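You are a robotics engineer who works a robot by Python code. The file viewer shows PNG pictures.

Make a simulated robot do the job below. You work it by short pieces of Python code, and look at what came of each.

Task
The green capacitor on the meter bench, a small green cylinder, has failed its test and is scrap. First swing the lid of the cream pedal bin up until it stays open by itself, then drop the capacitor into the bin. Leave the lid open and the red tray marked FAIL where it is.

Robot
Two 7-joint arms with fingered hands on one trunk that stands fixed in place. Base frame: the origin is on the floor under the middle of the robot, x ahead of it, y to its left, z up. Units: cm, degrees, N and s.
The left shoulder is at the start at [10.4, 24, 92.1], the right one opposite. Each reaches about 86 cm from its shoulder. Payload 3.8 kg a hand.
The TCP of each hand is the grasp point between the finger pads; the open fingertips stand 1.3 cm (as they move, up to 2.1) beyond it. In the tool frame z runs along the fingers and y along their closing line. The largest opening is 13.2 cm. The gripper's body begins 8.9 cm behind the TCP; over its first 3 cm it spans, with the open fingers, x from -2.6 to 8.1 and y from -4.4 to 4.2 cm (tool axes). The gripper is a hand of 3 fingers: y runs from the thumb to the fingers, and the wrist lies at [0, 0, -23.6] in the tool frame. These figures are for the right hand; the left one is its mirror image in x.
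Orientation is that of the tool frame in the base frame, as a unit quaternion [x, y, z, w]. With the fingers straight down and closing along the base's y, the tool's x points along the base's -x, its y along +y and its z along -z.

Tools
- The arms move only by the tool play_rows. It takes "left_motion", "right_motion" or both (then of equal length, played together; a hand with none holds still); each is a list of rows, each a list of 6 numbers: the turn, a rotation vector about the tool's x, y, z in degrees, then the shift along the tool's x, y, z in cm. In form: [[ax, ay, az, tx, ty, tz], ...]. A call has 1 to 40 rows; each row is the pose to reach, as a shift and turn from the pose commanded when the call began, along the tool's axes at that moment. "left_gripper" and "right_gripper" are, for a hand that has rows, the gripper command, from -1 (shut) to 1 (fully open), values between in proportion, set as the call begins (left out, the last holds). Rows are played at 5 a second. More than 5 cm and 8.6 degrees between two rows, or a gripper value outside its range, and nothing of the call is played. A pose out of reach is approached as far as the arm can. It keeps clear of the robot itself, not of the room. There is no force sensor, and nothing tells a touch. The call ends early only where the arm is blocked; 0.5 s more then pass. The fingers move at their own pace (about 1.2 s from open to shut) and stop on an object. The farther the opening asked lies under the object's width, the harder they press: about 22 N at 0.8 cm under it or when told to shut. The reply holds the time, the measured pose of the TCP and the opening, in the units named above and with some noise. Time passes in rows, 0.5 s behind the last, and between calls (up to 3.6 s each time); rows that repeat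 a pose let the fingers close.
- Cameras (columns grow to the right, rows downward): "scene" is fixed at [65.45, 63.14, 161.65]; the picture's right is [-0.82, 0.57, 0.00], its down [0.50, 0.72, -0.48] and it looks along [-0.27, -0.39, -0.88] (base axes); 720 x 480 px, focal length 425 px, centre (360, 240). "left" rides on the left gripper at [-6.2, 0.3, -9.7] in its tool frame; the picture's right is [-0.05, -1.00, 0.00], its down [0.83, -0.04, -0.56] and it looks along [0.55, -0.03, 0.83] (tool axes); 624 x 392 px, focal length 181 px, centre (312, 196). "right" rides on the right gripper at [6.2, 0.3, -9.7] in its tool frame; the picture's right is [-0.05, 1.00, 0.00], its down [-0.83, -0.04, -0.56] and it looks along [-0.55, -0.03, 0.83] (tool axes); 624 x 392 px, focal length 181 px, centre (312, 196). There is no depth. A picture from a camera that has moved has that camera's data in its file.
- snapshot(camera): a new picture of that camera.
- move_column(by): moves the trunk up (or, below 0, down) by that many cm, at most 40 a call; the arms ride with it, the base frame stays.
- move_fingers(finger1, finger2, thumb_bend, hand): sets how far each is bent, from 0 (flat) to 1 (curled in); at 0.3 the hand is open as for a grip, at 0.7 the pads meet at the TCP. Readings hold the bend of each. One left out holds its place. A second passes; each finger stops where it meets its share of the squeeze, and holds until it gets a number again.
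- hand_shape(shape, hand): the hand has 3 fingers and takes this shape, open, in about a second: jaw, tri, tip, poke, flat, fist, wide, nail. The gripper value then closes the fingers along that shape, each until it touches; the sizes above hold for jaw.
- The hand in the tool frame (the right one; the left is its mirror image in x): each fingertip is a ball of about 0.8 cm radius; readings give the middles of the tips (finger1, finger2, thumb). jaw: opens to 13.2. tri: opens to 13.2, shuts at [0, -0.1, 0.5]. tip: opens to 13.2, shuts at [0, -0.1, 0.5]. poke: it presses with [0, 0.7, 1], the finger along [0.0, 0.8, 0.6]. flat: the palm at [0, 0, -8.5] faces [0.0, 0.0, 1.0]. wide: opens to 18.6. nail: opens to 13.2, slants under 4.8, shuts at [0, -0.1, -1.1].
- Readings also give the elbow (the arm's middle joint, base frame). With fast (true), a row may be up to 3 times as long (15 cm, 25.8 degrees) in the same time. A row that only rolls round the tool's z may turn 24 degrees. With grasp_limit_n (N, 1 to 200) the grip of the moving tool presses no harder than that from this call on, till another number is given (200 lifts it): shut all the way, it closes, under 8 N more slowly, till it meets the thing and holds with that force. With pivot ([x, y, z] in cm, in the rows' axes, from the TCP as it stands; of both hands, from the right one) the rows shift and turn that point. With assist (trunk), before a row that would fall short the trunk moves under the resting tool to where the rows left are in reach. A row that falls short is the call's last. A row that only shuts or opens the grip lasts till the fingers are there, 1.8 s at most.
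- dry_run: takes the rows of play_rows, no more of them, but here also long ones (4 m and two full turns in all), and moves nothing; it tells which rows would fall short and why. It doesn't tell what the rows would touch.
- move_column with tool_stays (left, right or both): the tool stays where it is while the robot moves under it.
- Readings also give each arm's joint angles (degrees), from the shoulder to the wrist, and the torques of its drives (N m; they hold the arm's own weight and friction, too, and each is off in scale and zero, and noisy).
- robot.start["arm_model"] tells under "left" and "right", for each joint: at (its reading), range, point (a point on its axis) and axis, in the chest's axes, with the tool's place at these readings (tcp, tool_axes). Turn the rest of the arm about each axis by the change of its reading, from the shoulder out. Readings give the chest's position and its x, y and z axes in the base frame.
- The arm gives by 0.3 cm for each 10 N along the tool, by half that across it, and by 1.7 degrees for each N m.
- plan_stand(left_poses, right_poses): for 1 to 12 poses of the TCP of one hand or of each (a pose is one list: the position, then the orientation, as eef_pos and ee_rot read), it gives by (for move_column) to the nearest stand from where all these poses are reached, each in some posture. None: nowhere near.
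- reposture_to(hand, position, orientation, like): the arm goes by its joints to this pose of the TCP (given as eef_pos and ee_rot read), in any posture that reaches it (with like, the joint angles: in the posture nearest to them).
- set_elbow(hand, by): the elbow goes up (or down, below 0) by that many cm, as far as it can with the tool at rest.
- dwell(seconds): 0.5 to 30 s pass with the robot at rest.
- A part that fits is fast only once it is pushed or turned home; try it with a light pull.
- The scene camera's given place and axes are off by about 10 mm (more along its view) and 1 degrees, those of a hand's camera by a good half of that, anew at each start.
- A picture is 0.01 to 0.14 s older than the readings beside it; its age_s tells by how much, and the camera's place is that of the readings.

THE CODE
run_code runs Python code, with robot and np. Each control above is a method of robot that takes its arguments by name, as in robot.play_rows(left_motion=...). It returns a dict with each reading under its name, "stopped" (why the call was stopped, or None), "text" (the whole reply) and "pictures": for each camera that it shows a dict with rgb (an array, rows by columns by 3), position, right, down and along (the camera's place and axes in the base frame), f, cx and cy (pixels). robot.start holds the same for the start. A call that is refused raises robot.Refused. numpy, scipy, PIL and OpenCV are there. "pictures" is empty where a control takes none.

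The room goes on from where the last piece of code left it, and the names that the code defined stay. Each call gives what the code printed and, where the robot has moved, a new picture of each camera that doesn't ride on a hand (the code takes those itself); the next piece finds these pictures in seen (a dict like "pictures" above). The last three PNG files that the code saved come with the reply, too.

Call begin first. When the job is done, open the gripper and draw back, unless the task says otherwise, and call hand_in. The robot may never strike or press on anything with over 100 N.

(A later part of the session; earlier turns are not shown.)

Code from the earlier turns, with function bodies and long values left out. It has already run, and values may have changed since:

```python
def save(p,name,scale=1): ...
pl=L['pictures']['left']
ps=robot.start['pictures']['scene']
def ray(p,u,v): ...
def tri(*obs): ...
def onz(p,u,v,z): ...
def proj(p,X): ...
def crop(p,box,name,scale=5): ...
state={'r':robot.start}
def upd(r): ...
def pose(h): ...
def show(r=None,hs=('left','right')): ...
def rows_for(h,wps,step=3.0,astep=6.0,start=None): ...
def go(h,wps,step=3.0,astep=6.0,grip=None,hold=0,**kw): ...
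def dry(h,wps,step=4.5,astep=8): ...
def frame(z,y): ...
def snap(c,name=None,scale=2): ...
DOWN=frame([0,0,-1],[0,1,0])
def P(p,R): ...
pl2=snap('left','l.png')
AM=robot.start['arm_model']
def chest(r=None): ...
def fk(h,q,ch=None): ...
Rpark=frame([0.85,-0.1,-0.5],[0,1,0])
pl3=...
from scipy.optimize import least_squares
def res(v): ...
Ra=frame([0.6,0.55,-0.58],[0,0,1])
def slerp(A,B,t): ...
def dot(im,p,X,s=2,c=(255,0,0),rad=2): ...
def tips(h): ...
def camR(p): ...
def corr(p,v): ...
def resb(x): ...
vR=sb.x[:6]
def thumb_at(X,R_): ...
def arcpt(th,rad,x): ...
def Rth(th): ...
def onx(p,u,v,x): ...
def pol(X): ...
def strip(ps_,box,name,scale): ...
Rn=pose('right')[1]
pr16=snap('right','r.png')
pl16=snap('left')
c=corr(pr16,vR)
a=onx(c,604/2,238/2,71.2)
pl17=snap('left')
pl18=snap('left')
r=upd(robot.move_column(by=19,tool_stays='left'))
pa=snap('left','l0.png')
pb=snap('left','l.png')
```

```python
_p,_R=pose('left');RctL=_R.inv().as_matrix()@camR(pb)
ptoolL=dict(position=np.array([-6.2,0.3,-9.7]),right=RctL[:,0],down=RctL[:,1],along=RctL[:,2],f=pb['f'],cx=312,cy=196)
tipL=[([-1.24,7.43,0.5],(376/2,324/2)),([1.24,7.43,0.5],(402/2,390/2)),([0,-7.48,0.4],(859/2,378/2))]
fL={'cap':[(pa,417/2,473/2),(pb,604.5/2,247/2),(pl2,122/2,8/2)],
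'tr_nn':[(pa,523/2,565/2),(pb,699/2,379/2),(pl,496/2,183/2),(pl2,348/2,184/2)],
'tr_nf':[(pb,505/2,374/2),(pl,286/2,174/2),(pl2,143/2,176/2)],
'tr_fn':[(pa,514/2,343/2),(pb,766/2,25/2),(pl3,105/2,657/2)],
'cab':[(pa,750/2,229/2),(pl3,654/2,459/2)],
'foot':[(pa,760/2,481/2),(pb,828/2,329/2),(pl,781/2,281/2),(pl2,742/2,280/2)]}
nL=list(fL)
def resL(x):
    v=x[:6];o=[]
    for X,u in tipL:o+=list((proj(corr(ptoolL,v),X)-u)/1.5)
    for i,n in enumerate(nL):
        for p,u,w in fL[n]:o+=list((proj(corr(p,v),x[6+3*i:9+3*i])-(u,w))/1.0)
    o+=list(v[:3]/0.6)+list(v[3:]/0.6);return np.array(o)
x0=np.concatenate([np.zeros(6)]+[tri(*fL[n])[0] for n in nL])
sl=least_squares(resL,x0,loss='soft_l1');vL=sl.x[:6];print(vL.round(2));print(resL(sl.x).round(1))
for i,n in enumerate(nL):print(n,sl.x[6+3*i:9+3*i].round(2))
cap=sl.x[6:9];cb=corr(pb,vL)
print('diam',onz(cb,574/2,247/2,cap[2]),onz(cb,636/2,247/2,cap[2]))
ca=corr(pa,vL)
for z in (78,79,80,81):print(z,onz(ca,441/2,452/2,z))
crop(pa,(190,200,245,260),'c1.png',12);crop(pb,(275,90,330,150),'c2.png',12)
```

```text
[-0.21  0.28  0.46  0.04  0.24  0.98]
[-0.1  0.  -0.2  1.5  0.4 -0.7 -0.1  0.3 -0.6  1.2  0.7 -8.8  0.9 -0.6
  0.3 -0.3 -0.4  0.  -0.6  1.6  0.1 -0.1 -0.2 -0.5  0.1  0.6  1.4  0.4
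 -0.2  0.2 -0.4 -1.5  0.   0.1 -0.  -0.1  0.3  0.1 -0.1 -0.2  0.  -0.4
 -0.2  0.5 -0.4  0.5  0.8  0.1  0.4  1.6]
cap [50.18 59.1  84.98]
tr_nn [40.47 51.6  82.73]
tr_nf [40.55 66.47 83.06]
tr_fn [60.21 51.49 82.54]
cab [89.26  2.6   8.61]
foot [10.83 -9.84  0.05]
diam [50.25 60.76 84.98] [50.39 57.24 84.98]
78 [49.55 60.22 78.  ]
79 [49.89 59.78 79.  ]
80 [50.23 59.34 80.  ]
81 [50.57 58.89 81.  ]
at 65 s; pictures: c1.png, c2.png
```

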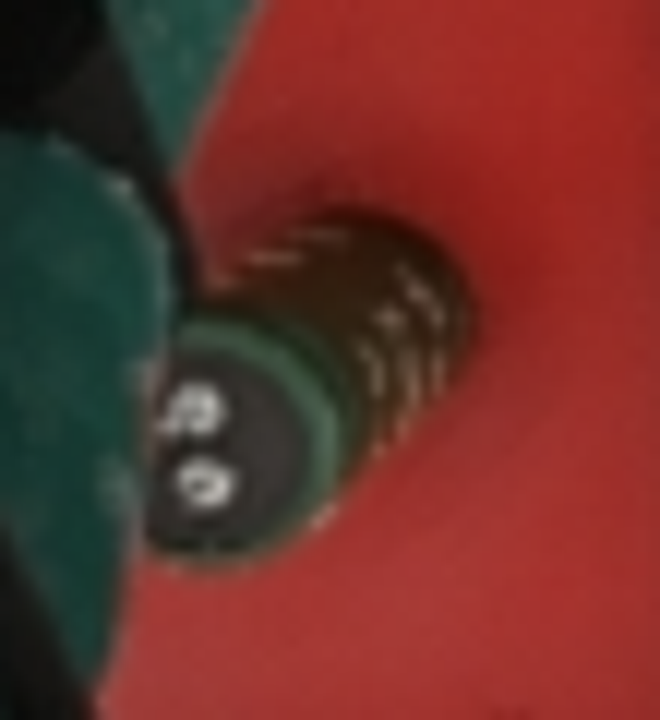

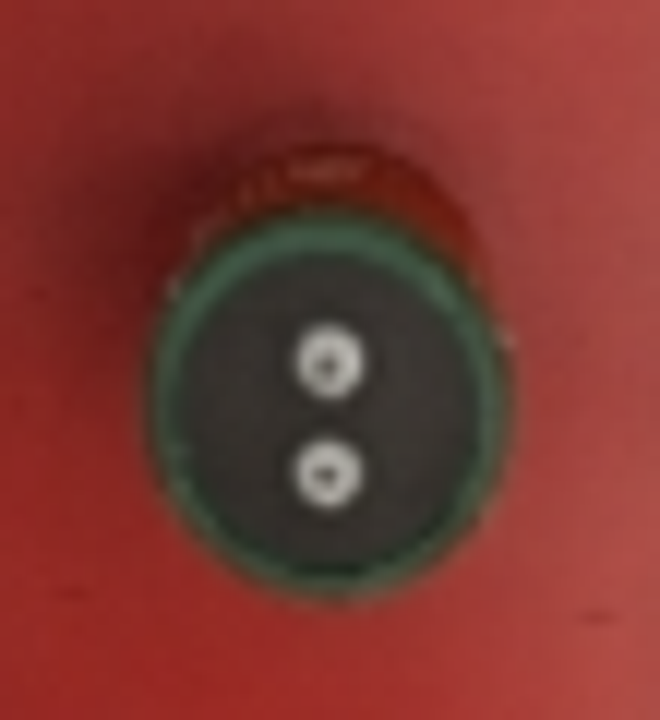

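```python
go('left',[((50.2,59.1,88.5),DOWN)],step=1.5,grip=0.02,hold=2)
print(state['r']['left_fingertips'])
pc=snap('left','l.png');cc=corr(pc,vL);print(proj(cc,cap)*2)
```

```text
t 66.6 stopped None chest [6.5, -0.0, 94.75] [0.8111, 0.0, -0.5849] [-24.1, 24.1]
left [50.32, 59.23, 88.55] [-0.001, 1.0, 0.002, 0.002] w 6.2 el [22.34, 50.48, 107.02] 
   q [-10.5, 123.2, 44.4, 54.4, -66.1, 98.1, -102.2] tq [7.98, 9.08, 5.07, -2.06, 0.02, -0.05, -0.04]
[[-1.2, 3.88, 0.57], [1.26, 3.8, 0.52], [0.01, -4.12, 0.37]]
[629.54868383 332.68442487]
at 67 s; pictures: scene, l.png
```

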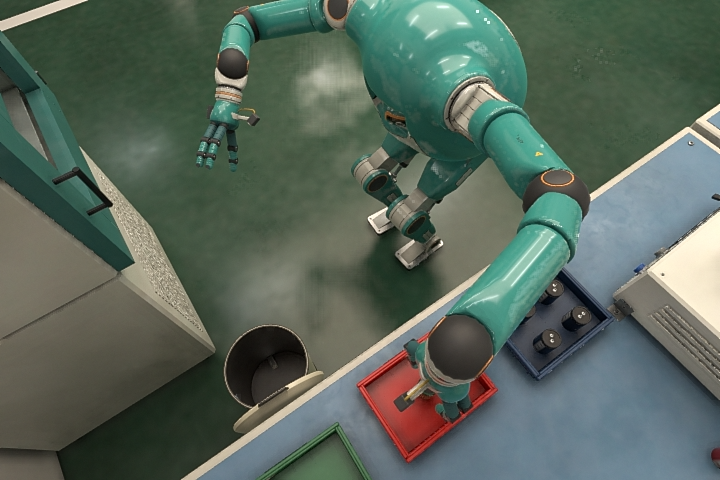

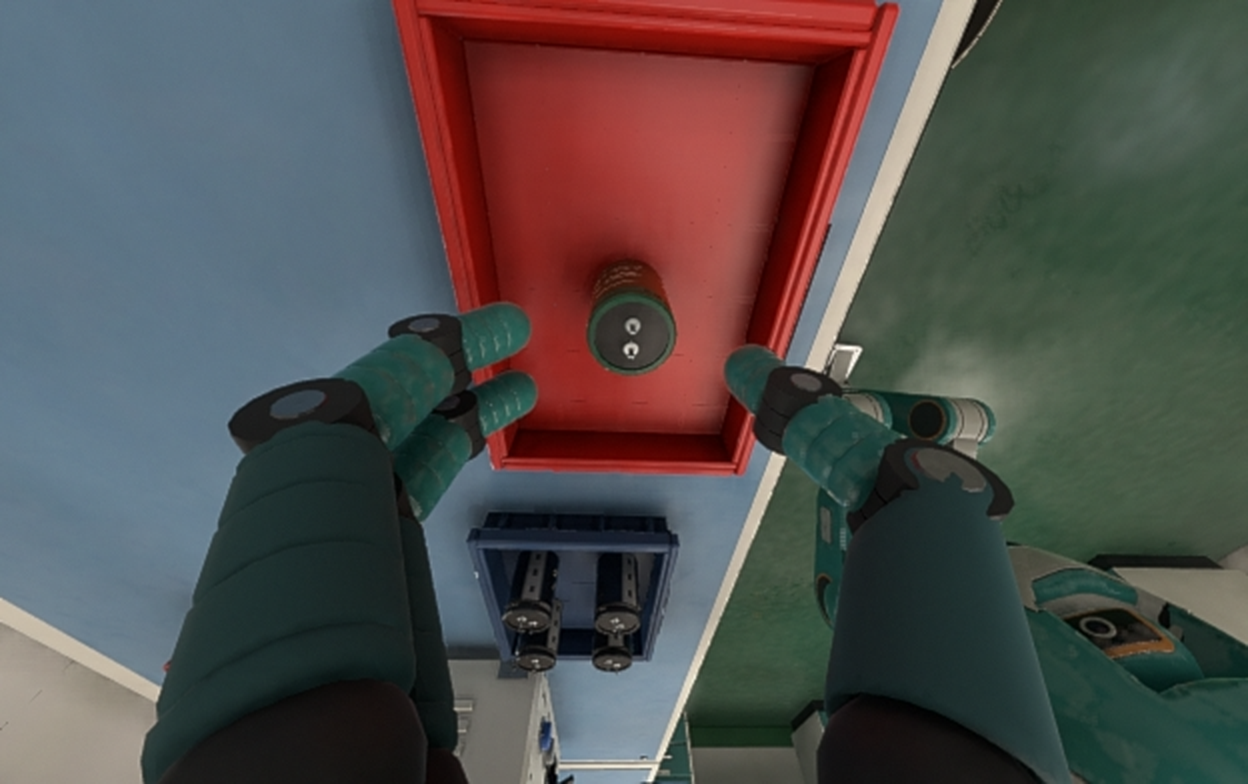

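```python
go('left',[((50.2,59.05,83.3),DOWN)],step=1.0,hold=1)
pd=snap('left','l0.png')
r=upd(robot.play_rows(left_motion=[[0]*6]*6,left_gripper=-1,grasp_limit_n=12));show(r,('left',));print(r['left_fingertips'])
pe=snap('left','l.png')
```

```text
t 68.1 stopped None chest [6.51, -0.0, 94.75] [0.8111, 0.0, -0.585] [-24.1, 24.1]
left [50.05, 59.0, 83.19] [0.001, 1.0, 0.001, -0.003] w 6.68 el [21.5, 51.31, 105.13] 
   q [-13.6, 120.2, 42.1, 61.4, -65.4, 90.9, -99.9] tq [6.96, 8.6, 5.23, -2.29, -0.01, -0.1, -0.02]
t 71.2 stopped None chest [6.51, -0.0, 94.75] [0.8111, 0.0, -0.585] [-24.1, 24.1]
left [50.06, 59.0, 83.21] [0.001, 1.0, 0.001, -0.003] w 2.69 el [21.43, 51.43, 105.32] 
   q [-13.6, 120.2, 42.1, 61.4, -65.4, 90.9, -99.9] tq [7.17, 8.69, 5.64, -1.94, 0.0, -0.09, -0.01]
[[-1.19, 2.09, 0.49], [1.16, 2.18, 0.52], [0.02, -2.22, 0.47]]
at 71 s; pictures: scene, l0.png, l.png
```

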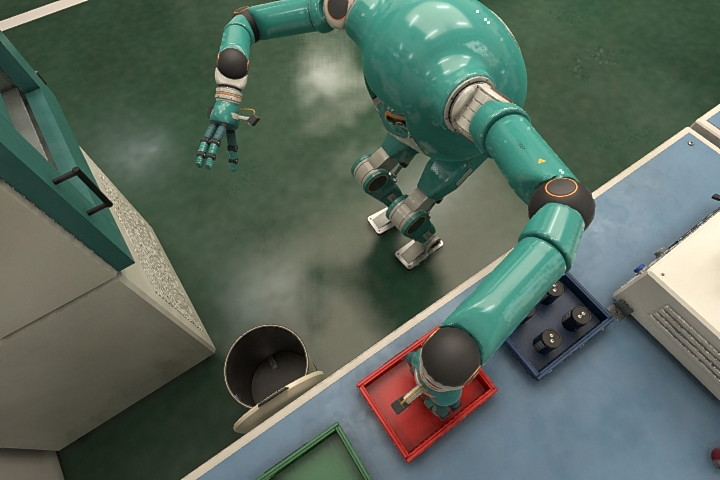

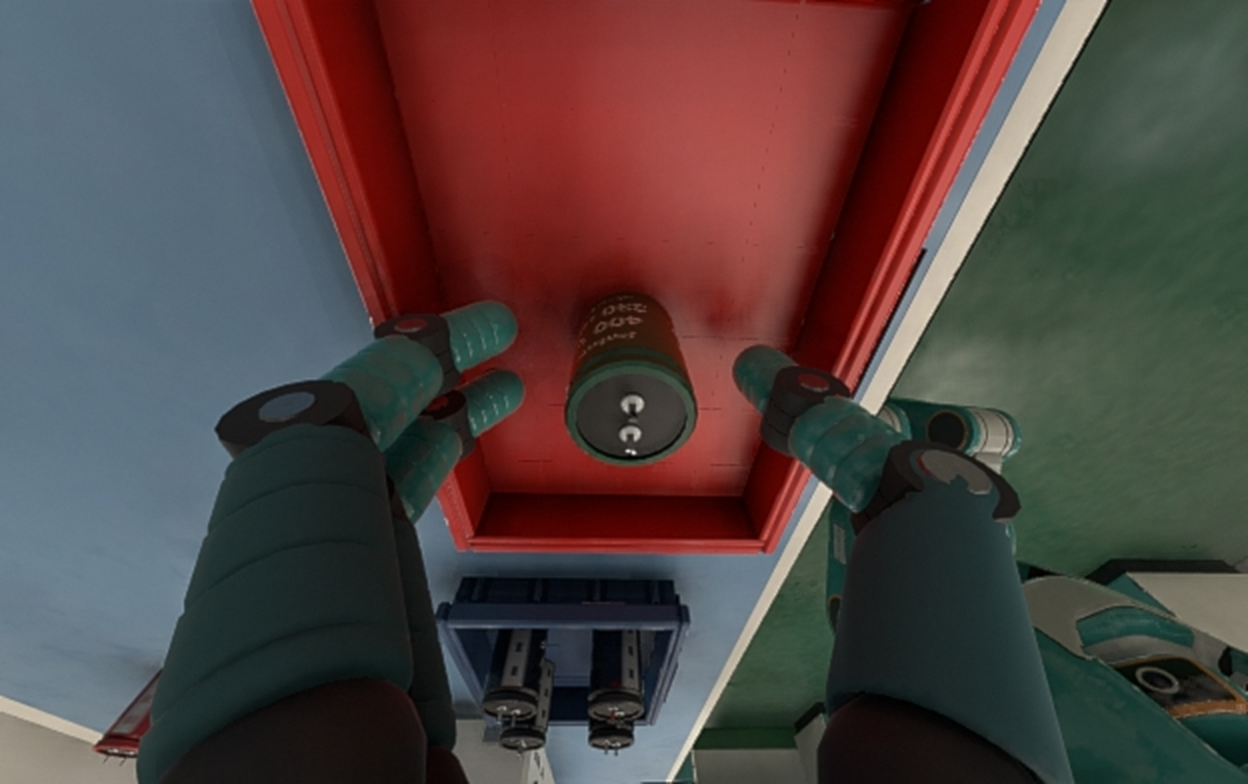

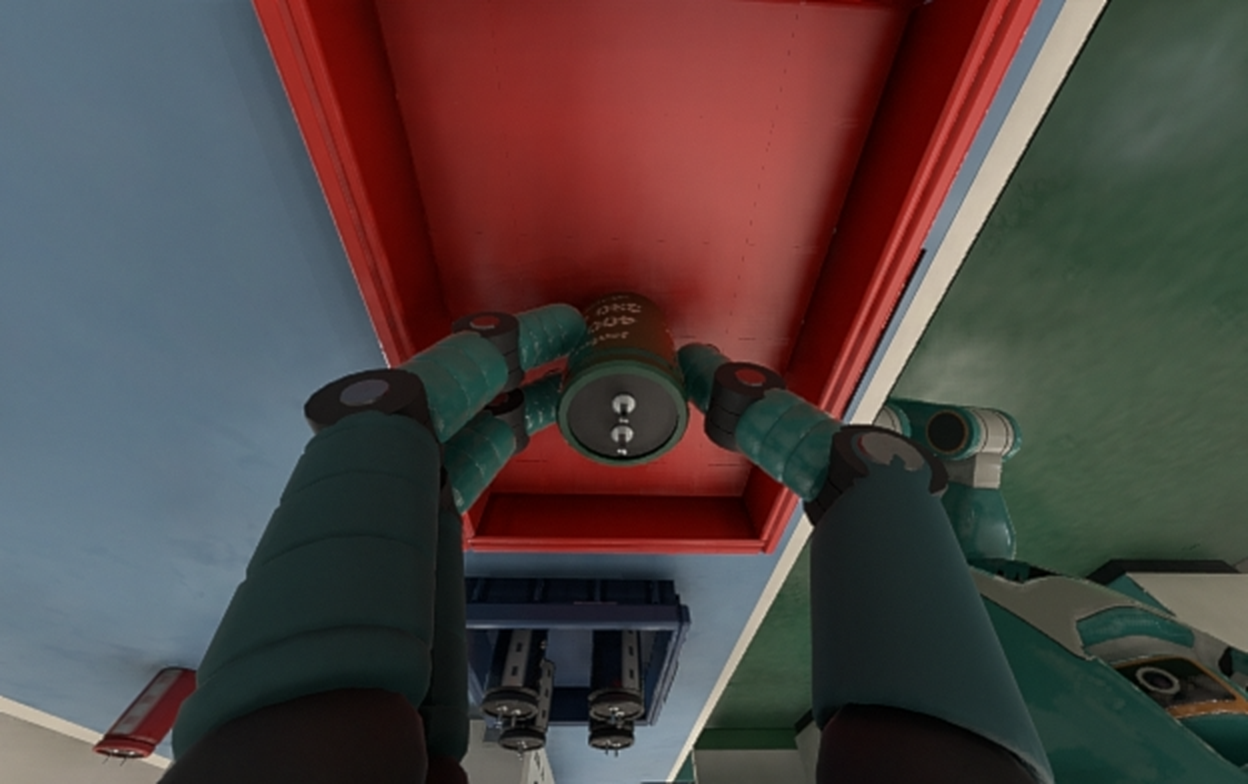

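```python
go('left',[((50.1,59,86),DOWN),((50,58.5,95),DOWN)],step=1.2)
pf=snap('left','l.png')
Rd=frame([0.62,0,-0.78],[0,1,0])
path=[((52,40,95),DOWN),((56,24,92),slerp(DOWN,Rd,0.4)),((64,22,70),Rd),((73,23.5,46),Rd)]
dry('left',path)
print(robot.plan_stand(left_poses=[P((74,24,41),Rd)])['text'],robot.plan_stand(left_poses=[P((74,24,35),Rd)])['text'])
```

```text
t 73.8 stopped None chest [6.54, -0.1, 94.59] [0.8102, 0.0, -0.5861] [-24.1, 24.1]
left [50.16, 58.55, 94.97] [0.002, 1.0, 0.001, -0.003] w 2.64 el [24.13, 47.71, 109.22] 
   q [-8.2, 129.8, 45.5, 42.7, -65.3, 107.0, -107.2] tq [8.48, 9.69, 3.79, -2.07, -0.05, 0.03, -0.02]
21 left hand would fall short: row 17, 18, 19, 20, 21 (row 17: joint 1, 2 at its end (1 is at the shoulder); short by 3.3 cm and 0.0 degrees; another posture of the arm reaches the last pose; with assist the robot looks for a place from which the rows are in reach)
left fingertips at the last pose, as now bent (base frame): [[74.4, 25.4, 46.8], [72.6, 25.5, 45.3], [73.4, 21.1, 46.1]]
by: -20.0 by: -20.0
at 74 s; pictures: scene, l.png
```

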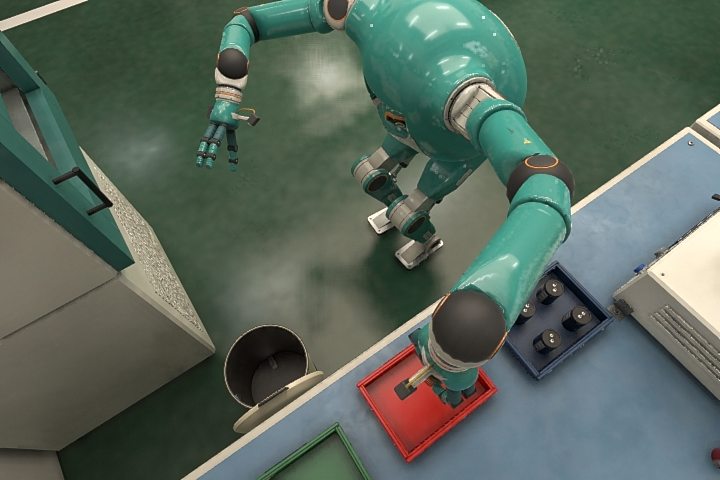

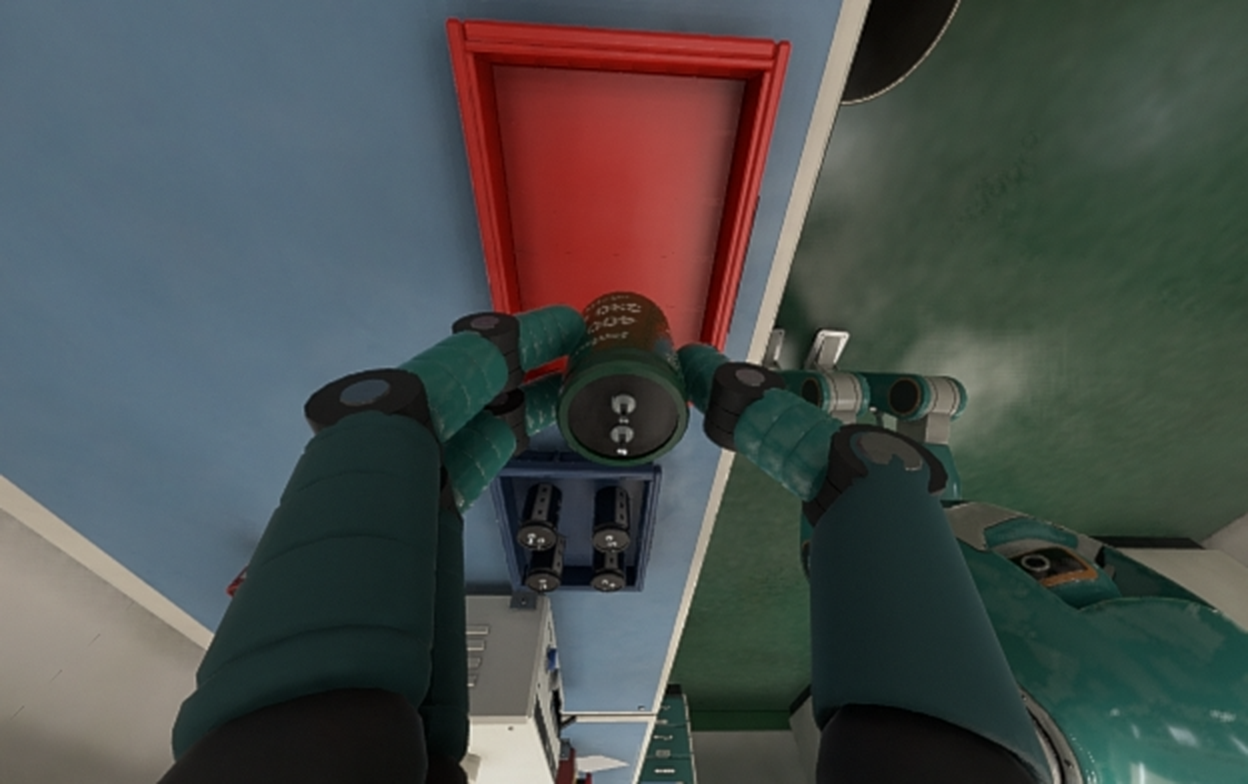

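```python
print('meter top corner',tri((cb,524/2,690/2),(ps,647,270)),'bottom',tri((cb,545/2,578/2),(ps,613,294)))
def ik(h,p,R_,q0,ch=None,elb=None,w=0.0):
    m=AM[h];lo=np.array([r[0] for r in m['range']])+2;hi=np.array([r[1] for r in m['range']])-2
    def f(q):
        pp,RR,pts=fk(h,q,ch)
        o=list(pp-np.array(p))+list(np.degrees((RR.inv()*R_).as_rotvec())*0.5)+list((q-q0)*0.002)
        if elb is not None:o+=list((pts[3]-elb)*w)
        return np.array(o)
    s=least_squares(f,np.clip(q0,lo+.1,hi-.1),bounds=(lo,hi));pp,RR,pts=fk(h,s.x,ch)
    return s.x.round(1),round(float(np.linalg.norm(pp-p)),2),pts[3].round(1)
def chest_at(z):
    zs=[74.8,85.2,93.5,94.7];xs=[12.2,9.1,6.78,6.5];an=np.arcsin([0.731,0.6617,0.595,0.585])
    x=np.polyval(np.polyfit(zs,xs,1),z);a=np.polyval(np.polyfit(zs,an,1),z)
    return np.array([x,0,z]),np.array([[np.cos(a),0,-np.sin(a)],[0,1,0],[np.sin(a),0,np.cos(a)]]).T
qn=np.array([100,30,60,70,-30,30,-30.])
for z in (94.7,88,84,80):
    for zz in (46,40):
        print(z,zz,ik('left',np.array([74,24,zz]),Rd,qn,chest_at(z)))
qnow=np.array(state['r']['left_joint angles'])
for p in ((55,30,92),(58,26,85),(52,34,95)):
    for R_ in (slerp(DOWN,Rd,0.5),Rd):
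        print(p,'flip',ik('left',np.array(p),R_,qnow),'\n   norm',ik('left',np.array(p),R_,np.array([150,70,60,90,-90,70,-30.])))
```

```text
meter top corner (array([ 4.69, 67.06, 91.39]), [0.17, 0.17]) bottom (array([ 3.6 , 67.13, 78.12]), [0.12, 0.12])
94.7 46 (array([107.5,  -6.5, 119.9,  59.8, -36.8, -33.7,  21.3]), 0.0, array([37.6, 11.1, 80.6]))
94.7 40 (array([ 97.7,  -1. , 114.7,  42. , -37.4, -25.3,  28.3]), 0.0, array([36.7, 15.5, 76.2]))
88 46 (array([121.3, -11.1, 122.7,  78.6, -37.2, -42.8,  16.2]), 0.0, array([39.3,  6.7, 78.6]))
88 40 (array([112.7,  -9.1, 120.1,  68.5, -32.6, -37.5,  16.6]), 0.0, array([38.8,  9. , 74.4]))
84 46 (array([129. , -12.8, 123.3,  87.2, -39.1, -47.2,  15.2]), 0.0, array([40.1,  4.9, 77.2]))
84 40 (array([120.4, -11.9, 120.9,  79.2, -33.4, -43. ,  14.9]), 0.0, array([39.7,  6.5, 72.9]))
80 46 (array([136.3, -14.1, 123.1,  94.4, -42. , -51.1,  14.9]), 0.0, array([40.7,  3.4, 75.8]))
80 40 (array([127.7, -13.9, 121.2,  88.1, -35.3, -47.8,  14.2]), 0.0, array([40.5,  4.6, 71.4]))
(55, 30, 92) flip (array([ -0.3, 130.5,  54.2,  99.4, -69.5,  79. , -49.1]), 0.0, array([ 23. ,  47.1, 110.8])) 
   norm (array([102.3,  79.7, -24.6, 106.7, -93.6, 113. , -41.9]), 0.0, array([31.6, 48.5, 96.7]))
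(55, 30, 92) flip (array([  0.2, 118.4,  58.1, 118.5, -91.9,  70.8, -34.8]), 0.0, array([ 19.7,  51.4, 106.7])) 
   norm (array([ 33. , 126.9,  19.9, 120.2, -84.7,  59.3, -35.1]), 0.0, array([ 17.5,  49.4, 111.5]))
(58, 26, 85) flip (array([-10.3, 138.2,  52.8,  99.8, -72.1,  66.2, -43.5]), 0.0, array([ 26.7,  44.1, 110.9])) 
   norm (array([  1.5, 144.3,  35.3, 100.4, -62.7,  57.7, -47.4]), 0.0, array([ 25.7,  41.6, 114.4]))
(58, 26, 85) flip (array([ -13.6,  127.7,   58.3,  118.5, -102. ,   59.7,  -22.4]), 0.0, array([ 23.9,  48.4, 108. ])) 
   norm (array([ 11.4, 138. ,  26.8, 119.7, -95.1,  45.1, -19.6]), 0.0, array([ 22.4,  44.7, 114. ]))
(52, 34, 95) flip (array([  5. , 122.8,  56.5, 100.4, -70.8,  88.4, -52.5]), 0.0, array([ 20.4,  49.9, 108.8])) 
   norm (array([ 28.7, 130.2,  25.5, 101.6, -61.6,  78.8, -56.6]), 0.0, array([ 18.2,  48. , 112.9]))
(52, 34, 95) flip (array([  5.9, 109.7,  61.5, 119. , -89. ,  80.5, -42.6]), 0.0, array([ 17. ,  53.6, 103.6])) 
   norm (array([  75.8,   81.7,   11.2,  122.9, -102. ,  110.9,  -44.6]), 0.0, array([26.5, 51.9, 92.1]))
at 74 s; pictures: none, as the robot has not moved
```

```python
Rh=slerp(DOWN,Rd,0.6)
go('left',[((52,42,95),slerp(DOWN,Rd,0.2)),((57,27,90),Rh)],step=2.5,astep=5)
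qnow=np.array(state['r']['left_joint angles'])
for p,R_,el in (((64,24,78),Rd,(39,36,86)),((62,24,82),Rd,(37,42,90)),((66,22,72),Rd,(39,34,84))):
    q1,e,elb=ik('left',np.array(p),R_,np.array([110,45,0,90,-60,70,-30.]),elb=np.array(el),w=0.02)
    print(p,q1,e,elb)
    for t in np.linspace(0,1,7):
        pp,RR,pts=fk('left',qnow+(q1-qnow)*t);print('   ',pp.round(0),'z',RR.apply([0,0,1]).round(2),'el',pts[3].round(0),'wr',pts[5].round(0))
```

```text
t 77.0 stopped None chest [6.56, -0.01, 94.69] [0.8107, 0.0, -0.5855] [-24.1, 24.1]
left [57.03, 27.01, 90.3] [-0.002, 0.979, -0.001, 0.202] w 2.64 el [24.43, 45.93, 111.33] 
   q [-3.5, 134.1, 54.1, 101.8, -73.2, 71.1, -43.1] tq [9.03, 5.1, 6.22, -2.82, -0.32, -0.41, -0.03]
(64, 24, 78) [  77.1   57.8  -17.8  114.1 -136.2   97.   -43.9] 0.0 [32.9 44.1 81.6]
    [57. 27. 90.] z [ 0.4  -0.   -0.92] el [ 24.  46. 111.] wr [ 48.  27. 112.]
    [57. 38. 91.] z [ 0.48  0.11 -0.87] el [ 20.  51. 108.] wr [ 45.  36. 112.]
    [56. 46. 89.] z [ 0.5   0.16 -0.85] el [ 17.  54. 102.] wr [ 44.  42. 109.]
    [56. 48. 84.] z [ 0.5   0.16 -0.85] el [18. 55. 96.] wr [ 44.  44. 104.]
    [58. 44. 79.] z [ 0.51  0.12 -0.85] el [21. 54. 89.] wr [46. 41. 99.]
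    [61. 36. 77.] z [ 0.55  0.06 -0.83] el [27. 50. 84.] wr [48. 34. 97.]
    [64. 24. 78.] z [ 0.62 -0.   -0.78] el [33. 44. 82.] wr [49. 24. 97.]
(62, 24, 82) [  84.8   68.4  -25.   118.  -125.5   95.2  -35.7] 0.0 [32.8 46.8 87.7]
    [57. 27. 90.] z [ 0.4  -0.   -0.92] el [ 24.  46. 111.] wr [ 48.  27. 112.]
    [56. 37. 92.] z [ 0.47  0.11 -0.88] el [ 20.  50. 109.] wr [ 45.  35. 112.]
    [55. 43. 90.] z [ 0.49  0.15 -0.86] el [ 18.  53. 104.] wr [ 44.  40. 110.]
    [55. 45. 86.] z [ 0.5   0.14 -0.86] el [18. 55. 98.] wr [ 44.  41. 106.]
    [57. 41. 82.] z [ 0.51  0.1  -0.85] el [21. 54. 93.] wr [ 45.  39. 103.]
    [60. 34. 81.] z [ 0.55  0.05 -0.83] el [27. 52. 89.] wr [ 47.  33. 101.]
    [62. 24. 82.] z [ 0.62 -0.   -0.78] el [33. 47. 88.] wr [ 47.  24. 101.]
(66, 22, 72) [  76.5   56.5  -27.5  109.2 -141.1   87.5  -40.4] 0.0 [32.9 43.3 80.5]
    [57. 27. 90.] z [ 0.4  -0.   -0.92] el [ 24.  46. 111.] wr [ 48.  27. 112.]
    [57. 39. 91.] z [ 0.48  0.12 -0.87] el [ 20.  51. 108.] wr [ 46.  36. 111.]
    [56. 47. 87.] z [ 0.5   0.18 -0.85] el [ 17.  54. 102.] wr [ 45.  43. 107.]
    [57. 49. 81.] z [ 0.5   0.17 -0.85] el [18. 55. 95.] wr [ 45.  45. 101.]
    [59. 45. 75.] z [ 0.5   0.13 -0.85] el [21. 54. 88.] wr [48. 42. 95.]
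    [63. 35. 71.] z [ 0.54  0.07 -0.84] el [27. 50. 83.] wr [50. 34. 91.]
    [66. 22. 72.] z [ 0.62 -0.   -0.78] el [33. 43. 80.] wr [51. 22. 90.]
at 77 s; pictures: scene
```

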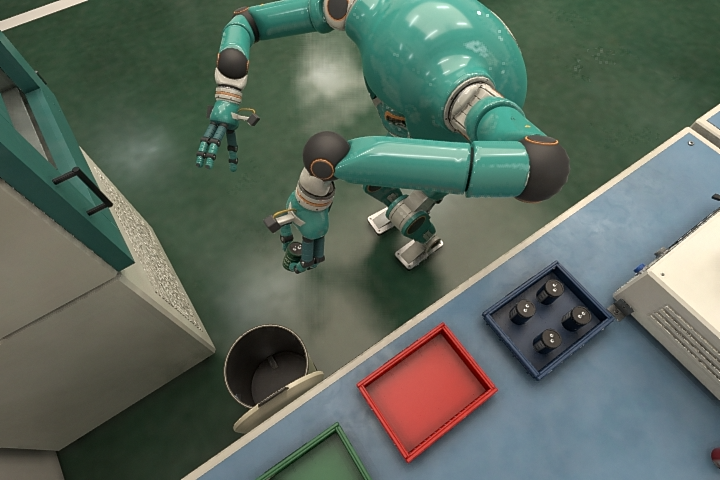

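```python
r=upd(robot.move_column(by=18));show(r);print(r['text'][:300])
qnow=np.array(state['r']['left_joint angles'])
cands=[]
for p,R_ in (((62,20,92),Rd),((66,20,84),Rd)):
  for el in ((30,42,105),(35,35,110),(35,30,100),(35,20,100)):
    q1,e,elb=ik('left',np.array(p),R_,np.array([120,40,0,90,-60,70,-30.]),elb=np.array(el),w=0.02)
    tr=[fk('left',qnow+(q1-qnow)*t) for t in np.linspace(0,1,21)]
    T=np.array([a[0] for a in tr]);EL=np.array([a[2][3] for a in tr])
    print(p,q1,e,elb,'tcp maxy',T[:,1].max().round(),'minz',T[:,2].min().round(),'maxx',T[:,0].max().round(),'elbow minz',EL[:,2].min().round())
```

```text
t 79.7 stopped None chest [2.63, 0.07, 112.26] [0.9343, 0.0, -0.3566] [-42.1, 6.1]
left [56.97, 26.96, 108.16] [-0.003, 0.98, -0.003, 0.2] w 2.65 el [21.21, 40.94, 133.66] 
   q [-16.7, 147.0, 41.9, 91.7, -58.9, 59.1, -53.6] tq [11.71, 3.03, 5.44, -4.28, -0.14, -0.28, -0.04]
right [58.17, -10.06, 96.71] [0.358, 0.812, 0.423, 0.182] w 13.16 el [27.45, -45.92, 100.19] 
   q [61.5, 57.2, -27.8, 117.0, 58.9, -59.5, 18.5] tq [11.71, 7.66, 6.32, 1.64, -0.11, 0.51, 0.03]
clock: 79.7
left_eef_pos: [56.97, 26.96, 108.16]
left_ee_rot: [-0.003, 0.98, -0.003, 0.2]
left_width: 2.65
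left_shape: jaw
left_bend: [0.62, 0.62, 0.62]
left_fingertips: [[-1.19, 2.09, 0.49], [1.16, 2.18, 0.52], [0.02, -2.22, 0.47]]
left_joint angles: [-16.7, 147.0, 41.9, 91.7, -58.9, 59.1, -53.6]
l
(62, 20, 92) [  74.8   58.8  -44.   109.5 -134.5   83.2  -30.2] 0.0 [ 30.8  44.3 104.6] tcp maxy 53.0 minz 90.0 maxx 62.0 elbow minz 105.0
(62, 20, 92) [  82.4   63.8  -55.4  109.8 -130.6   77.1  -24.5] 0.0 [ 31.1  45.1 108.5] tcp maxy 53.0 minz 91.0 maxx 62.0 elbow minz 108.0
(62, 20, 92) [  62.4   40.8  -20.2  108.8 -148.9   97.3  -47.9] 0.0 [29.9 38.9 95.1] tcp maxy 55.0 minz 89.0 maxx 62.0 elbow minz 95.0
(62, 20, 92) [  59.    26.3   -7.3  108.6 -162.   104.   -62.7] 0.01 [29.2 32.7 90.4] tcp maxy 56.0 minz 88.0 maxx 62.0 elbow minz 90.0
(66, 20, 84) [  77.1   56.2  -58.    96.8 -138.2   67.9  -27.9] 0.0 [ 31.9  42.7 104. ] tcp maxy 57.0 minz 83.0 maxx 66.0 elbow minz 104.0
(66, 20, 84) [  89.6   60.4  -76.8   97.1 -133.4   59.7  -18.5] 0.0 [ 33.1  42.7 109.5] tcp maxy 57.0 minz 83.0 maxx 66.0 elbow minz 108.0
(66, 20, 84) [  64.8   45.9  -36.4   96.2 -147.1   77.7  -41.3] 0.0 [30.1 40.4 96.9] tcp maxy 58.0 minz 83.0 maxx 66.0 elbow minz 97.0
(66, 20, 84) [  56.5   28.2  -14.1   95.7 -162.    86.9  -60.5] 0.01 [28.  33.8 89.7] tcp maxy 60.0 minz 81.0 maxx 66.0 elbow minz 90.0
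at 80 s; pictures: scene
```

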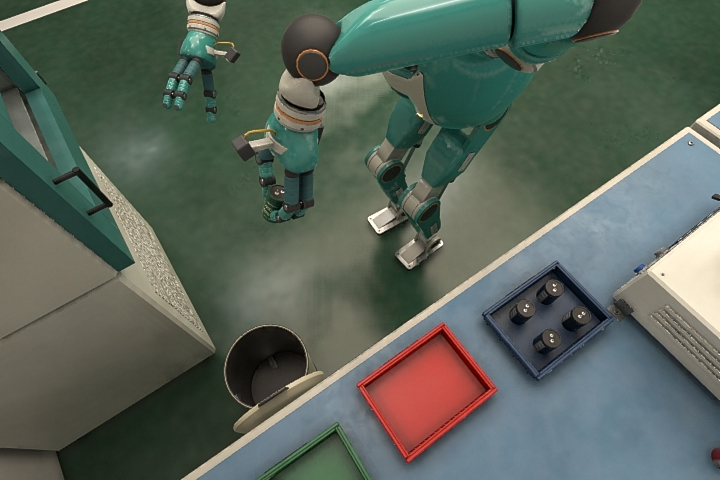

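```python
for p,R_ in (((62,20,102),Rd),((60,22,100),Rd)):
  for el in ((30,42,115),(33,38,120),(30,42,108)):
    q1,e,elb=ik('left',np.array(p),R_,np.array([90,60,-50,110,-130,80,-30.]),elb=np.array(el),w=0.02)
    tr=[fk('left',qnow+(q1-qnow)*t) for t in np.linspace(0,1,21)]
    T=np.array([a[0] for a in tr]);EL=np.array([a[2][3] for a in tr])
    print(p,q1,e,elb,'tcp maxy',T[:,1].max().round(),'minz',T[:,2].min().round(),'maxx',T[:,0].max().round(),'elbow minz',EL[:,2].min().round())
```

```text
(62, 20, 102) [  94.9   67.3  -54.6  108.6 -118.3   83.   -27.7] 0.0 [ 31.7  44.8 114.5] tcp maxy 51.0 minz 99.0 maxx 62.0 elbow minz 113.0
(62, 20, 102) [ 104.8   70.9  -68.6  108.9 -114.3   75.7  -24. ] 0.0 [ 31.   45.  118.4] tcp maxy 51.0 minz 99.0 maxx 62.0 elbow minz 115.0
(62, 20, 102) [  83.7   59.   -37.   108.1 -125.9   93.7  -34.5] 0.0 [ 32.6  43.2 108.6] tcp maxy 51.0 minz 99.0 maxx 62.0 elbow minz 108.0
(60, 22, 100) [  90.8   72.1  -54.3  114.3 -119.    80.5  -26. ] 0.0 [ 29.6  47.  114.1] tcp maxy 50.0 minz 98.0 maxx 60.0 elbow minz 113.0
(60, 22, 100) [ 103.4   76.   -71.4  114.7 -115.4   72.4  -21.6] 0.0 [ 28.9  47.  118.5] tcp maxy 50.0 minz 98.0 maxx 60.0 elbow minz 116.0
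(60, 22, 100) [  77.8   62.8  -34.5  113.7 -126.    92.2  -33.5] 0.0 [ 30.5  45.5 107.5] tcp maxy 50.0 minz 98.0 maxx 60.0 elbow minz 107.0
at 80 s; pictures: none, as the robot has not moved
```

```python
r=upd(robot.reposture_to(hand='left',position=[62,20,102],orientation=[float(x) for x in Rd.as_quat()],like=[94.9,67.3,-54.6,108.6,-118.3,83,-27.7]));show(r)
pg=snap('left','l.png')
```

```text
Traceback (most recent call last):
  File "code36", line 2, in <module>
    r=upd(robot.reposture_to(hand='left',position=[62,20,102],orientation=[float(x) for x in Rd.as_quat()],like=[94.9,67.3,-54.6,108.6,-118.3,83,-27.7]));show(r)
          ~~~~~~~~~~~~~~~~~~^^^^^^^^^^^^^^^^^^^^^^^^^^^^^^^^^^^^^^^^^^^^^^^^^^^^^^^^^^^^^^^^^^^^^^^^^^^^^^^^^^^^^^^^^^^^^^^^^^^^^^^^^^^^^^^^^^^^^^^^^^^^
Refused: it found no way there; nothing moved
at 80 s; pictures: scene
```

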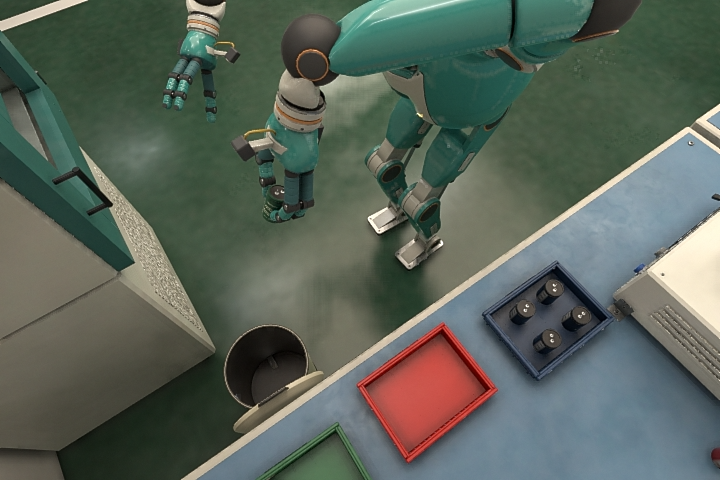

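```python
go('left',[((56,40,110),Rd)],step=2.5,astep=5)
qnow=np.array(state['r']['left_joint angles']);p0=pose('left')[0]
def segd(T,a,b):
    d=b-a;t=np.clip((T-a)@d/max(d@d,1e-6),0,1);return np.linalg.norm(T-(a+t[:,None]*d),axis=1).max()
for p,R_ in (((58,38,104),Rd),((60,32,102),Rd),((62,30,98),Rd)):
  for el in ((25,48,118),(28,45,112)):
    q1,e,elb=ik('left',np.array(p),R_,np.array([90,70,-50,100,-120,80,-30.]),elb=np.array(el),w=0.02)
    tr=[fk('left',qnow+(q1-qnow)*t) for t in np.linspace(0,1,21)]
    T=np.array([a[0] for a in tr]);EL=np.array([a[2][3] for a in tr])
    print(p,q1,e,elb,'dev',segd(T,p0,np.array(p,float)).round(1),'tcp maxy',T[:,1].max().round(),'minz',T[:,2].min().round(),'elbow minz',EL[:,2].min().round())
```

```text
t 81.4 stopped None chest [2.5, -0.03, 112.41] [0.9355, 0.0, -0.3533] [-42.1, 6.1]
left [56.1, 39.96, 110.05] [0.002, 0.943, 0.0, 0.333] w 2.65 el [13.7, 51.23, 126.94] 
   q [-7.9, 120.2, 38.9, 102.1, -82.1, 56.5, -56.9] tq [7.44, 9.68, 6.64, -2.97, -0.19, -0.57, -0.06]
(58, 38, 104) [  73.2   94.7  -37.4  109.8 -102.3   68.2  -49.5] 0.0 [ 18.3  53.6 117.5] dev 6.7 tcp maxy 46.0 minz 104.0 elbow minz 117.0
(58, 38, 104) [  56.4   76.    -5.6  108.7 -114.3   88.5  -56.3] 0.0 [ 21.5  52.2 107.7] dev 8.8 tcp maxy 48.0 minz 104.0 elbow minz 108.0
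(60, 32, 102) [  87.5   87.2  -53.6  111.1 -109.    69.4  -39.3] 0.0 [ 22.9  51.5 117.2] dev 7.6 tcp maxy 46.0 minz 102.0 elbow minz 116.0
(60, 32, 102) [  70.1   77.3  -27.6  110.2 -115.6   82.1  -44.8] 0.0 [ 24.3  50.9 110.7] dev 8.7 tcp maxy 47.0 minz 102.0 elbow minz 111.0
(62, 30, 98) [  92.6   83.   -65.5  108.8 -113.9   64.   -34.4] 0.0 [ 25.2  50.1 116.9] dev 9.8 tcp maxy 48.0 minz 98.0 elbow minz 115.0
(62, 30, 98) [  76.4   76.9  -42.6  108.2 -118.4   73.9  -39.6] 0.0 [ 25.7  50.1 111.6] dev 10.4 tcp maxy 48.0 minz 98.0 elbow minz 111.0
at 81 s; pictures: scene
```

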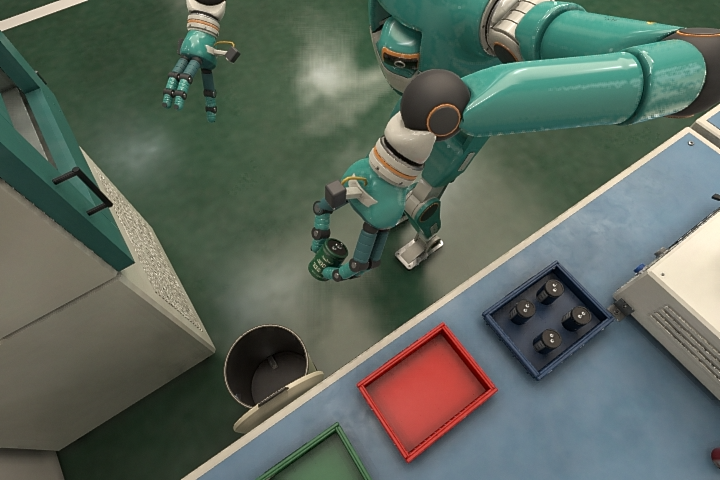

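```python
r=upd(robot.reposture_to(hand='left',position=[60,32,102],orientation=[float(x) for x in Rd.as_quat()],like=[70.1,77.3,-27.6,110.2,-115.6,82.1,-44.8]));show(r)
pg=snap('left','l.png')
dry('left',[((66,20,90),Rd),((68,20,70),Rd)])
```

```text
t 84.6 stopped None chest [2.7, -0.04, 112.11] [0.9337, -0.0001, -0.3581] [-42.1, 6.1]
left [59.9, 32.02, 102.12] [0.001, 0.945, -0.001, 0.328] w 2.63 el [24.39, 51.02, 110.61] 
   q [70.8, 77.8, -27.8, 110.3, -115.0, 82.1, -44.7] tq [11.43, 10.5, 7.5, 0.22, -0.36, -0.58, -0.03]
right [58.03, -10.0, 96.95] [0.358, 0.812, 0.422, 0.183] w 13.16 el [27.5, -45.49, 99.89] 
   q [61.8, 57.3, -27.6, 117.2, 59.0, -59.8, 18.6] tq [10.87, 7.22, 5.89, 1.13, -0.2, 0.69, -0.04]
10 every row is in reach
left fingertips at the last pose, as now bent (base frame): [[69.5, 22.1, 70.3], [67.6, 22.2, 68.8], [68.5, 17.8, 69.6]]
at 85 s; pictures: scene, l.png
```

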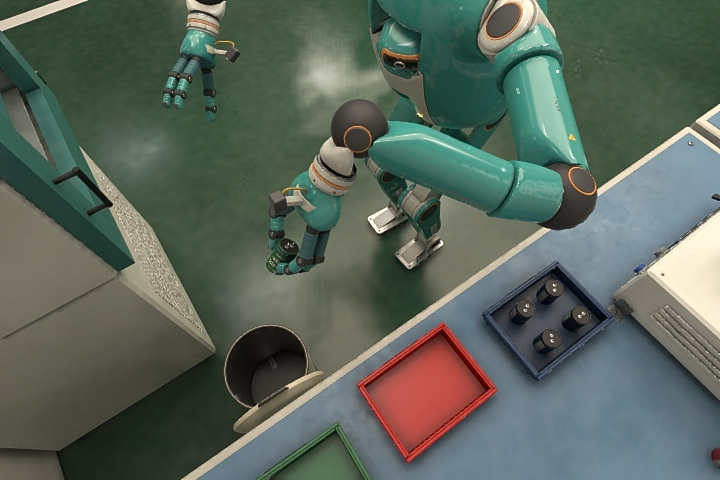

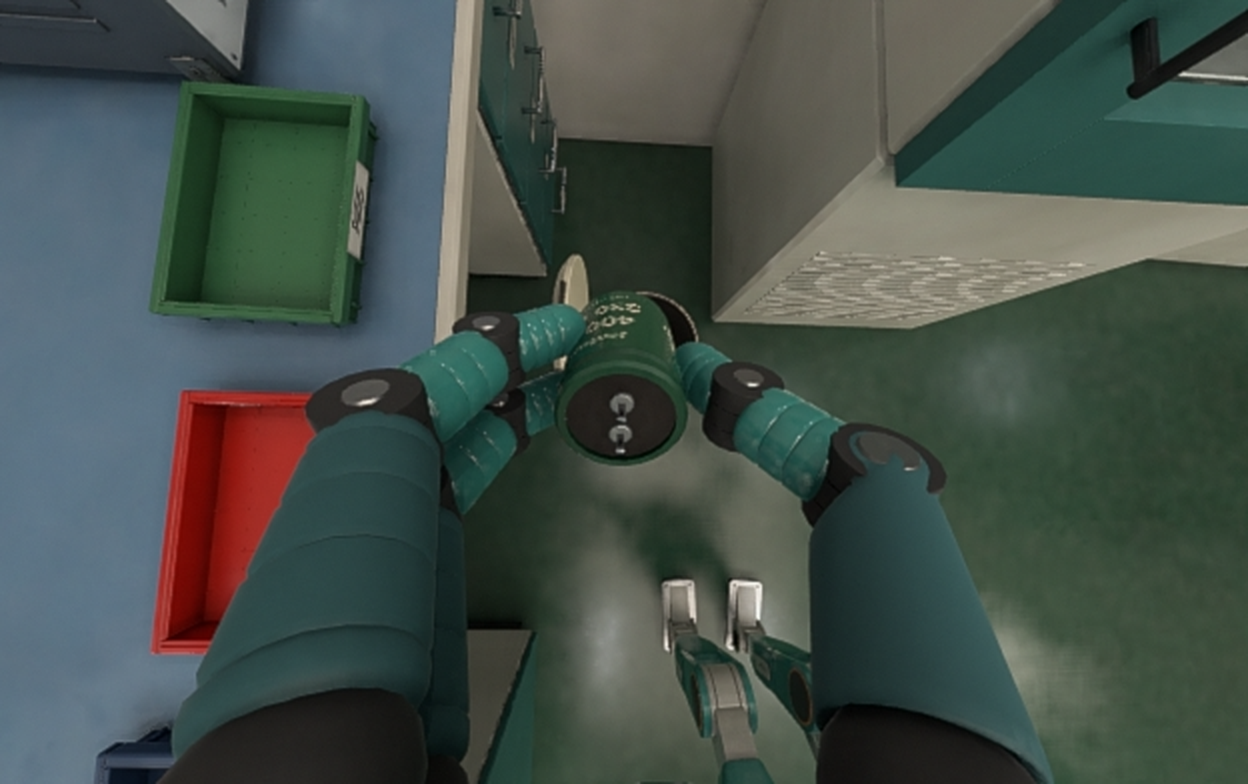

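```python
go('left',[((67,21,92),Rd)],step=2.5)
go('left',[((70,22,73),Rd)],step=2.5)
r=upd(robot.move_column(by=-12));show(r)
ph=snap('left','l.png')
```

```text
t 86.5 stopped None chest [2.69, -0.04, 112.11] [0.9337, 0.0, -0.358] [-42.1, 6.1]
left [67.15, 20.81, 91.98] [-0.002, 0.943, 0.001, 0.333] w 2.63 el [32.41, 42.23, 104.39] 
   q [76.9, 54.5, -42.7, 96.8, -135.1, 79.3, -38.1] tq [15.43, 7.62, 7.01, 1.45, -0.53, -0.48, 0.05]
t 88.4 stopped None chest [2.72, -0.05, 112.11] [0.9336, 0.0, -0.3583] [-42.1, 6.1]
left [70.02, 22.11, 72.93] [0.001, 0.944, 0.001, 0.33] w 2.63 el [30.52, 38.74, 96.23] 
   q [66.8, 43.7, -50.3, 75.0, -147.1, 55.0, -40.2] tq [15.16, 7.81, 6.4, 3.14, -0.44, -0.46, 0.04]
t 90.4 stopped None chest [5.53, 0.1, 100.61] [0.8453, 0.0, -0.5344] [-30.1, 18.1]
left [70.03, 22.21, 60.96] [0.001, 0.945, 0.001, 0.327] w 2.63 el [32.16, 40.53, 83.69] 
   q [73.6, 50.2, -48.4, 84.1, -148.7, 58.8, -36.5] tq [14.1, 7.83, 6.34, 2.49, -0.5, -0.51, -0.04]
right [57.99, -9.99, 84.98] [0.357, 0.813, 0.421, 0.183] w 13.16 el [29.13, -45.51, 86.28] 
   q [67.0, 59.0, -20.6, 123.8, 57.1, -64.9, 20.4] tq [9.87, 7.0, 5.52, 1.17, -0.34, 0.68, -0.03]
at 90 s; pictures: scene, l.png
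```

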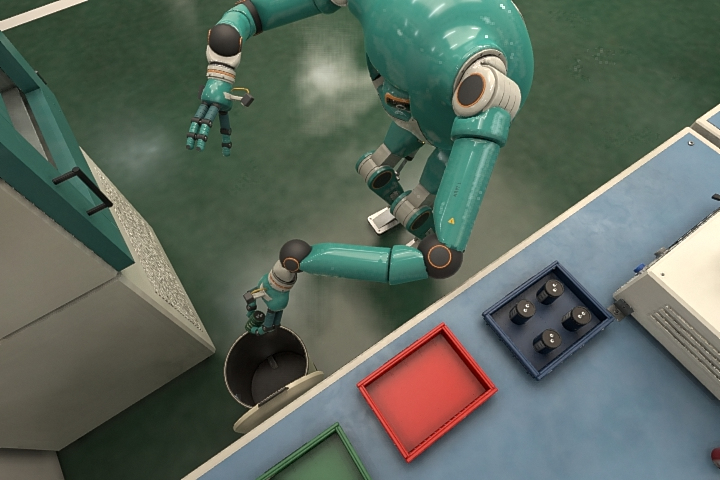

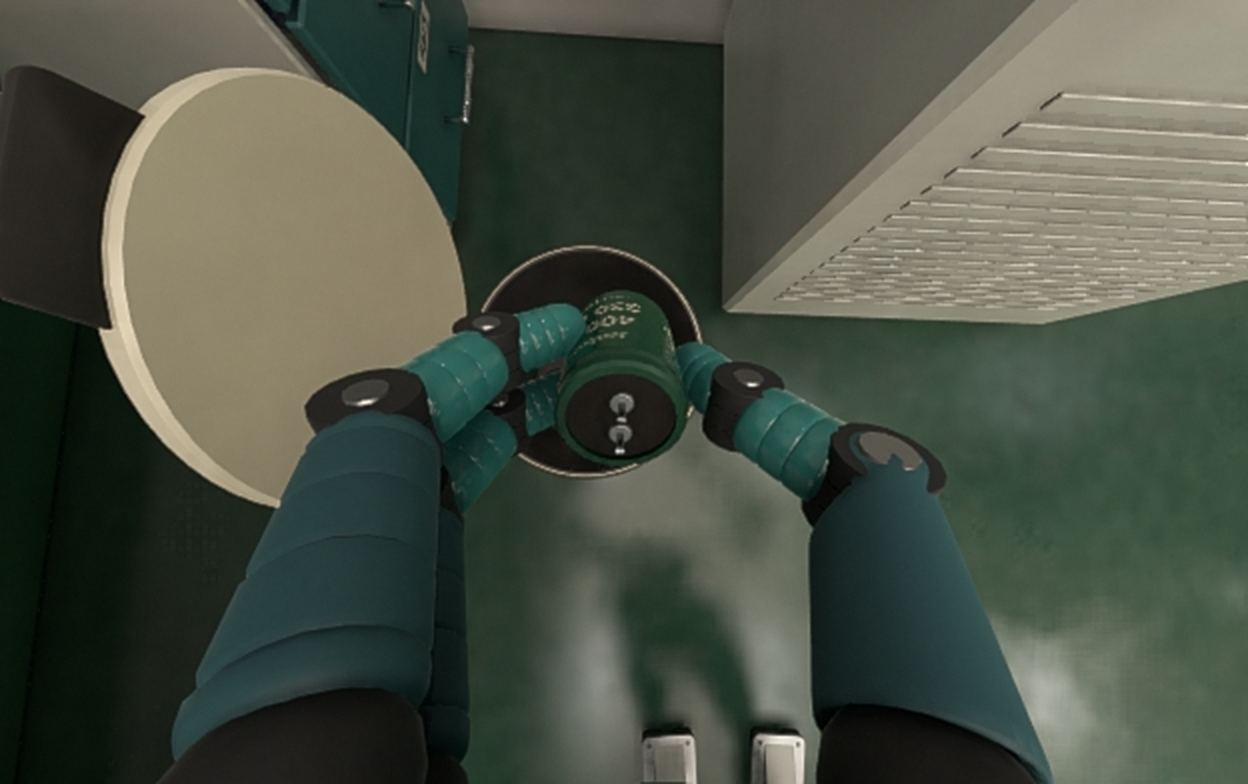

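```python
r=dry('left',[((74,23,51),Rd)])
if 'every row' in r['text']:
    go('left',[((74,23,51),Rd)],step=1.5)
ch=corr(ph,vL)
E=[(ch,[(x/2,y/2) for x,y in [(590,246),(520,264),(486,305),(660,270),(700,330),(590,477),(540,467),(635,468)]])]
s2=least_squares(lambda v:res([v[0],v[1],35,v[2]]),[74,25,12]);print('rim',s2.x.round(2))
```

```text
3 every row is in reach
left fingertips at the last pose, as now bent (base frame): [[75.2, 25.1, 51.3], [73.3, 25.2, 49.8], [74.2, 20.8, 50.6]]
t 92.5 stopped None chest [5.53, 0.1, 100.61] [0.8453, 0.0, -0.5343] [-30.1, 18.1]
left [73.9, 22.92, 51.02] [0.0, 0.944, -0.001, 0.329] w 2.63 el [33.66, 34.08, 80.55] 
   q [75.8, 37.5, -52.1, 53.6, -148.9, 39.2, -44.1] tq [15.15, 8.01, 4.86, 2.76, -0.35, -0.37, 0.04]
rim [75.02 25.4  12.12]
at 92 s; pictures: scene
```

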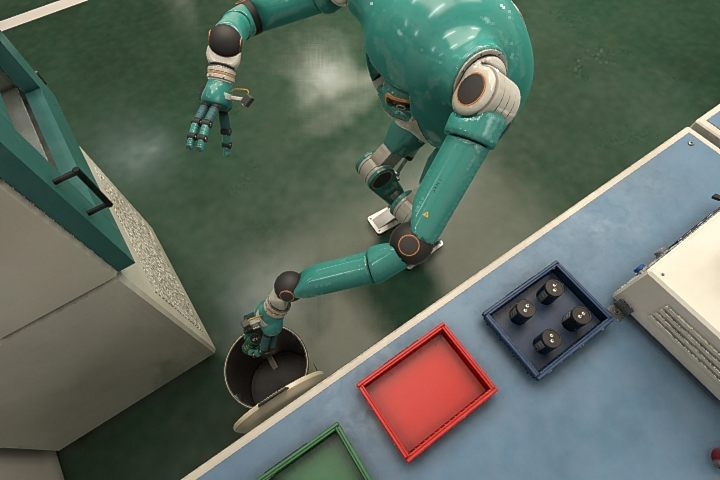

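```python
r=upd(robot.move_column(by=-11));show(r)
if r['left_elbow'][1]<40:
    r=dry('left',[((74.5,24.3,34.5),Rd)])
    if 'every row' in r['text']: go('left',[((74.5,24.3,34.5),Rd)],step=1.2,hold=1)
pi_=snap('left','l.png')
```

```text
t 94.4 stopped None chest [7.8, -0.05, 89.9] [0.7813, 0.0, -0.6241] [-19.1, 29.1]
left [74.0, 22.91, 40.0] [-0.001, 0.944, 0.0, 0.329] w 2.63 el [34.72, 36.4, 69.42] 
   q [78.4, 42.5, -52.0, 62.0, -152.4, 42.1, -38.8] tq [14.15, 7.3, 5.27, 2.72, -0.32, -0.48, 0.02]
right [58.11, -10.07, 74.04] [0.359, 0.814, 0.419, 0.183] w 13.16 el [30.48, -46.02, 74.53] 
   q [69.4, 60.5, -17.2, 128.3, 55.8, -67.2, 22.2] tq [9.08, 7.18, 5.33, 1.11, -0.38, 0.69, -0.05]
2 every row is in reach
left fingertips at the last pose, as now bent (base frame): [[75.7, 26.5, 34.8], [73.8, 26.6, 33.3], [74.7, 22.2, 34.1]]
t 95.8 stopped None chest [7.8, -0.05, 89.89] [0.7813, 0.0, -0.6242] [-19.1, 29.1]
left [74.28, 24.2, 34.55] [-0.001, 0.944, -0.001, 0.329] w 2.63 el [35.32, 32.18, 68.18] 
   q [79.4, 35.6, -53.9, 43.9, -150.2, 29.9, -43.7] tq [15.22, 7.42, 3.63, 2.46, -0.3, -0.42, 0.03]
at 96 s; pictures: scene, l.png
```

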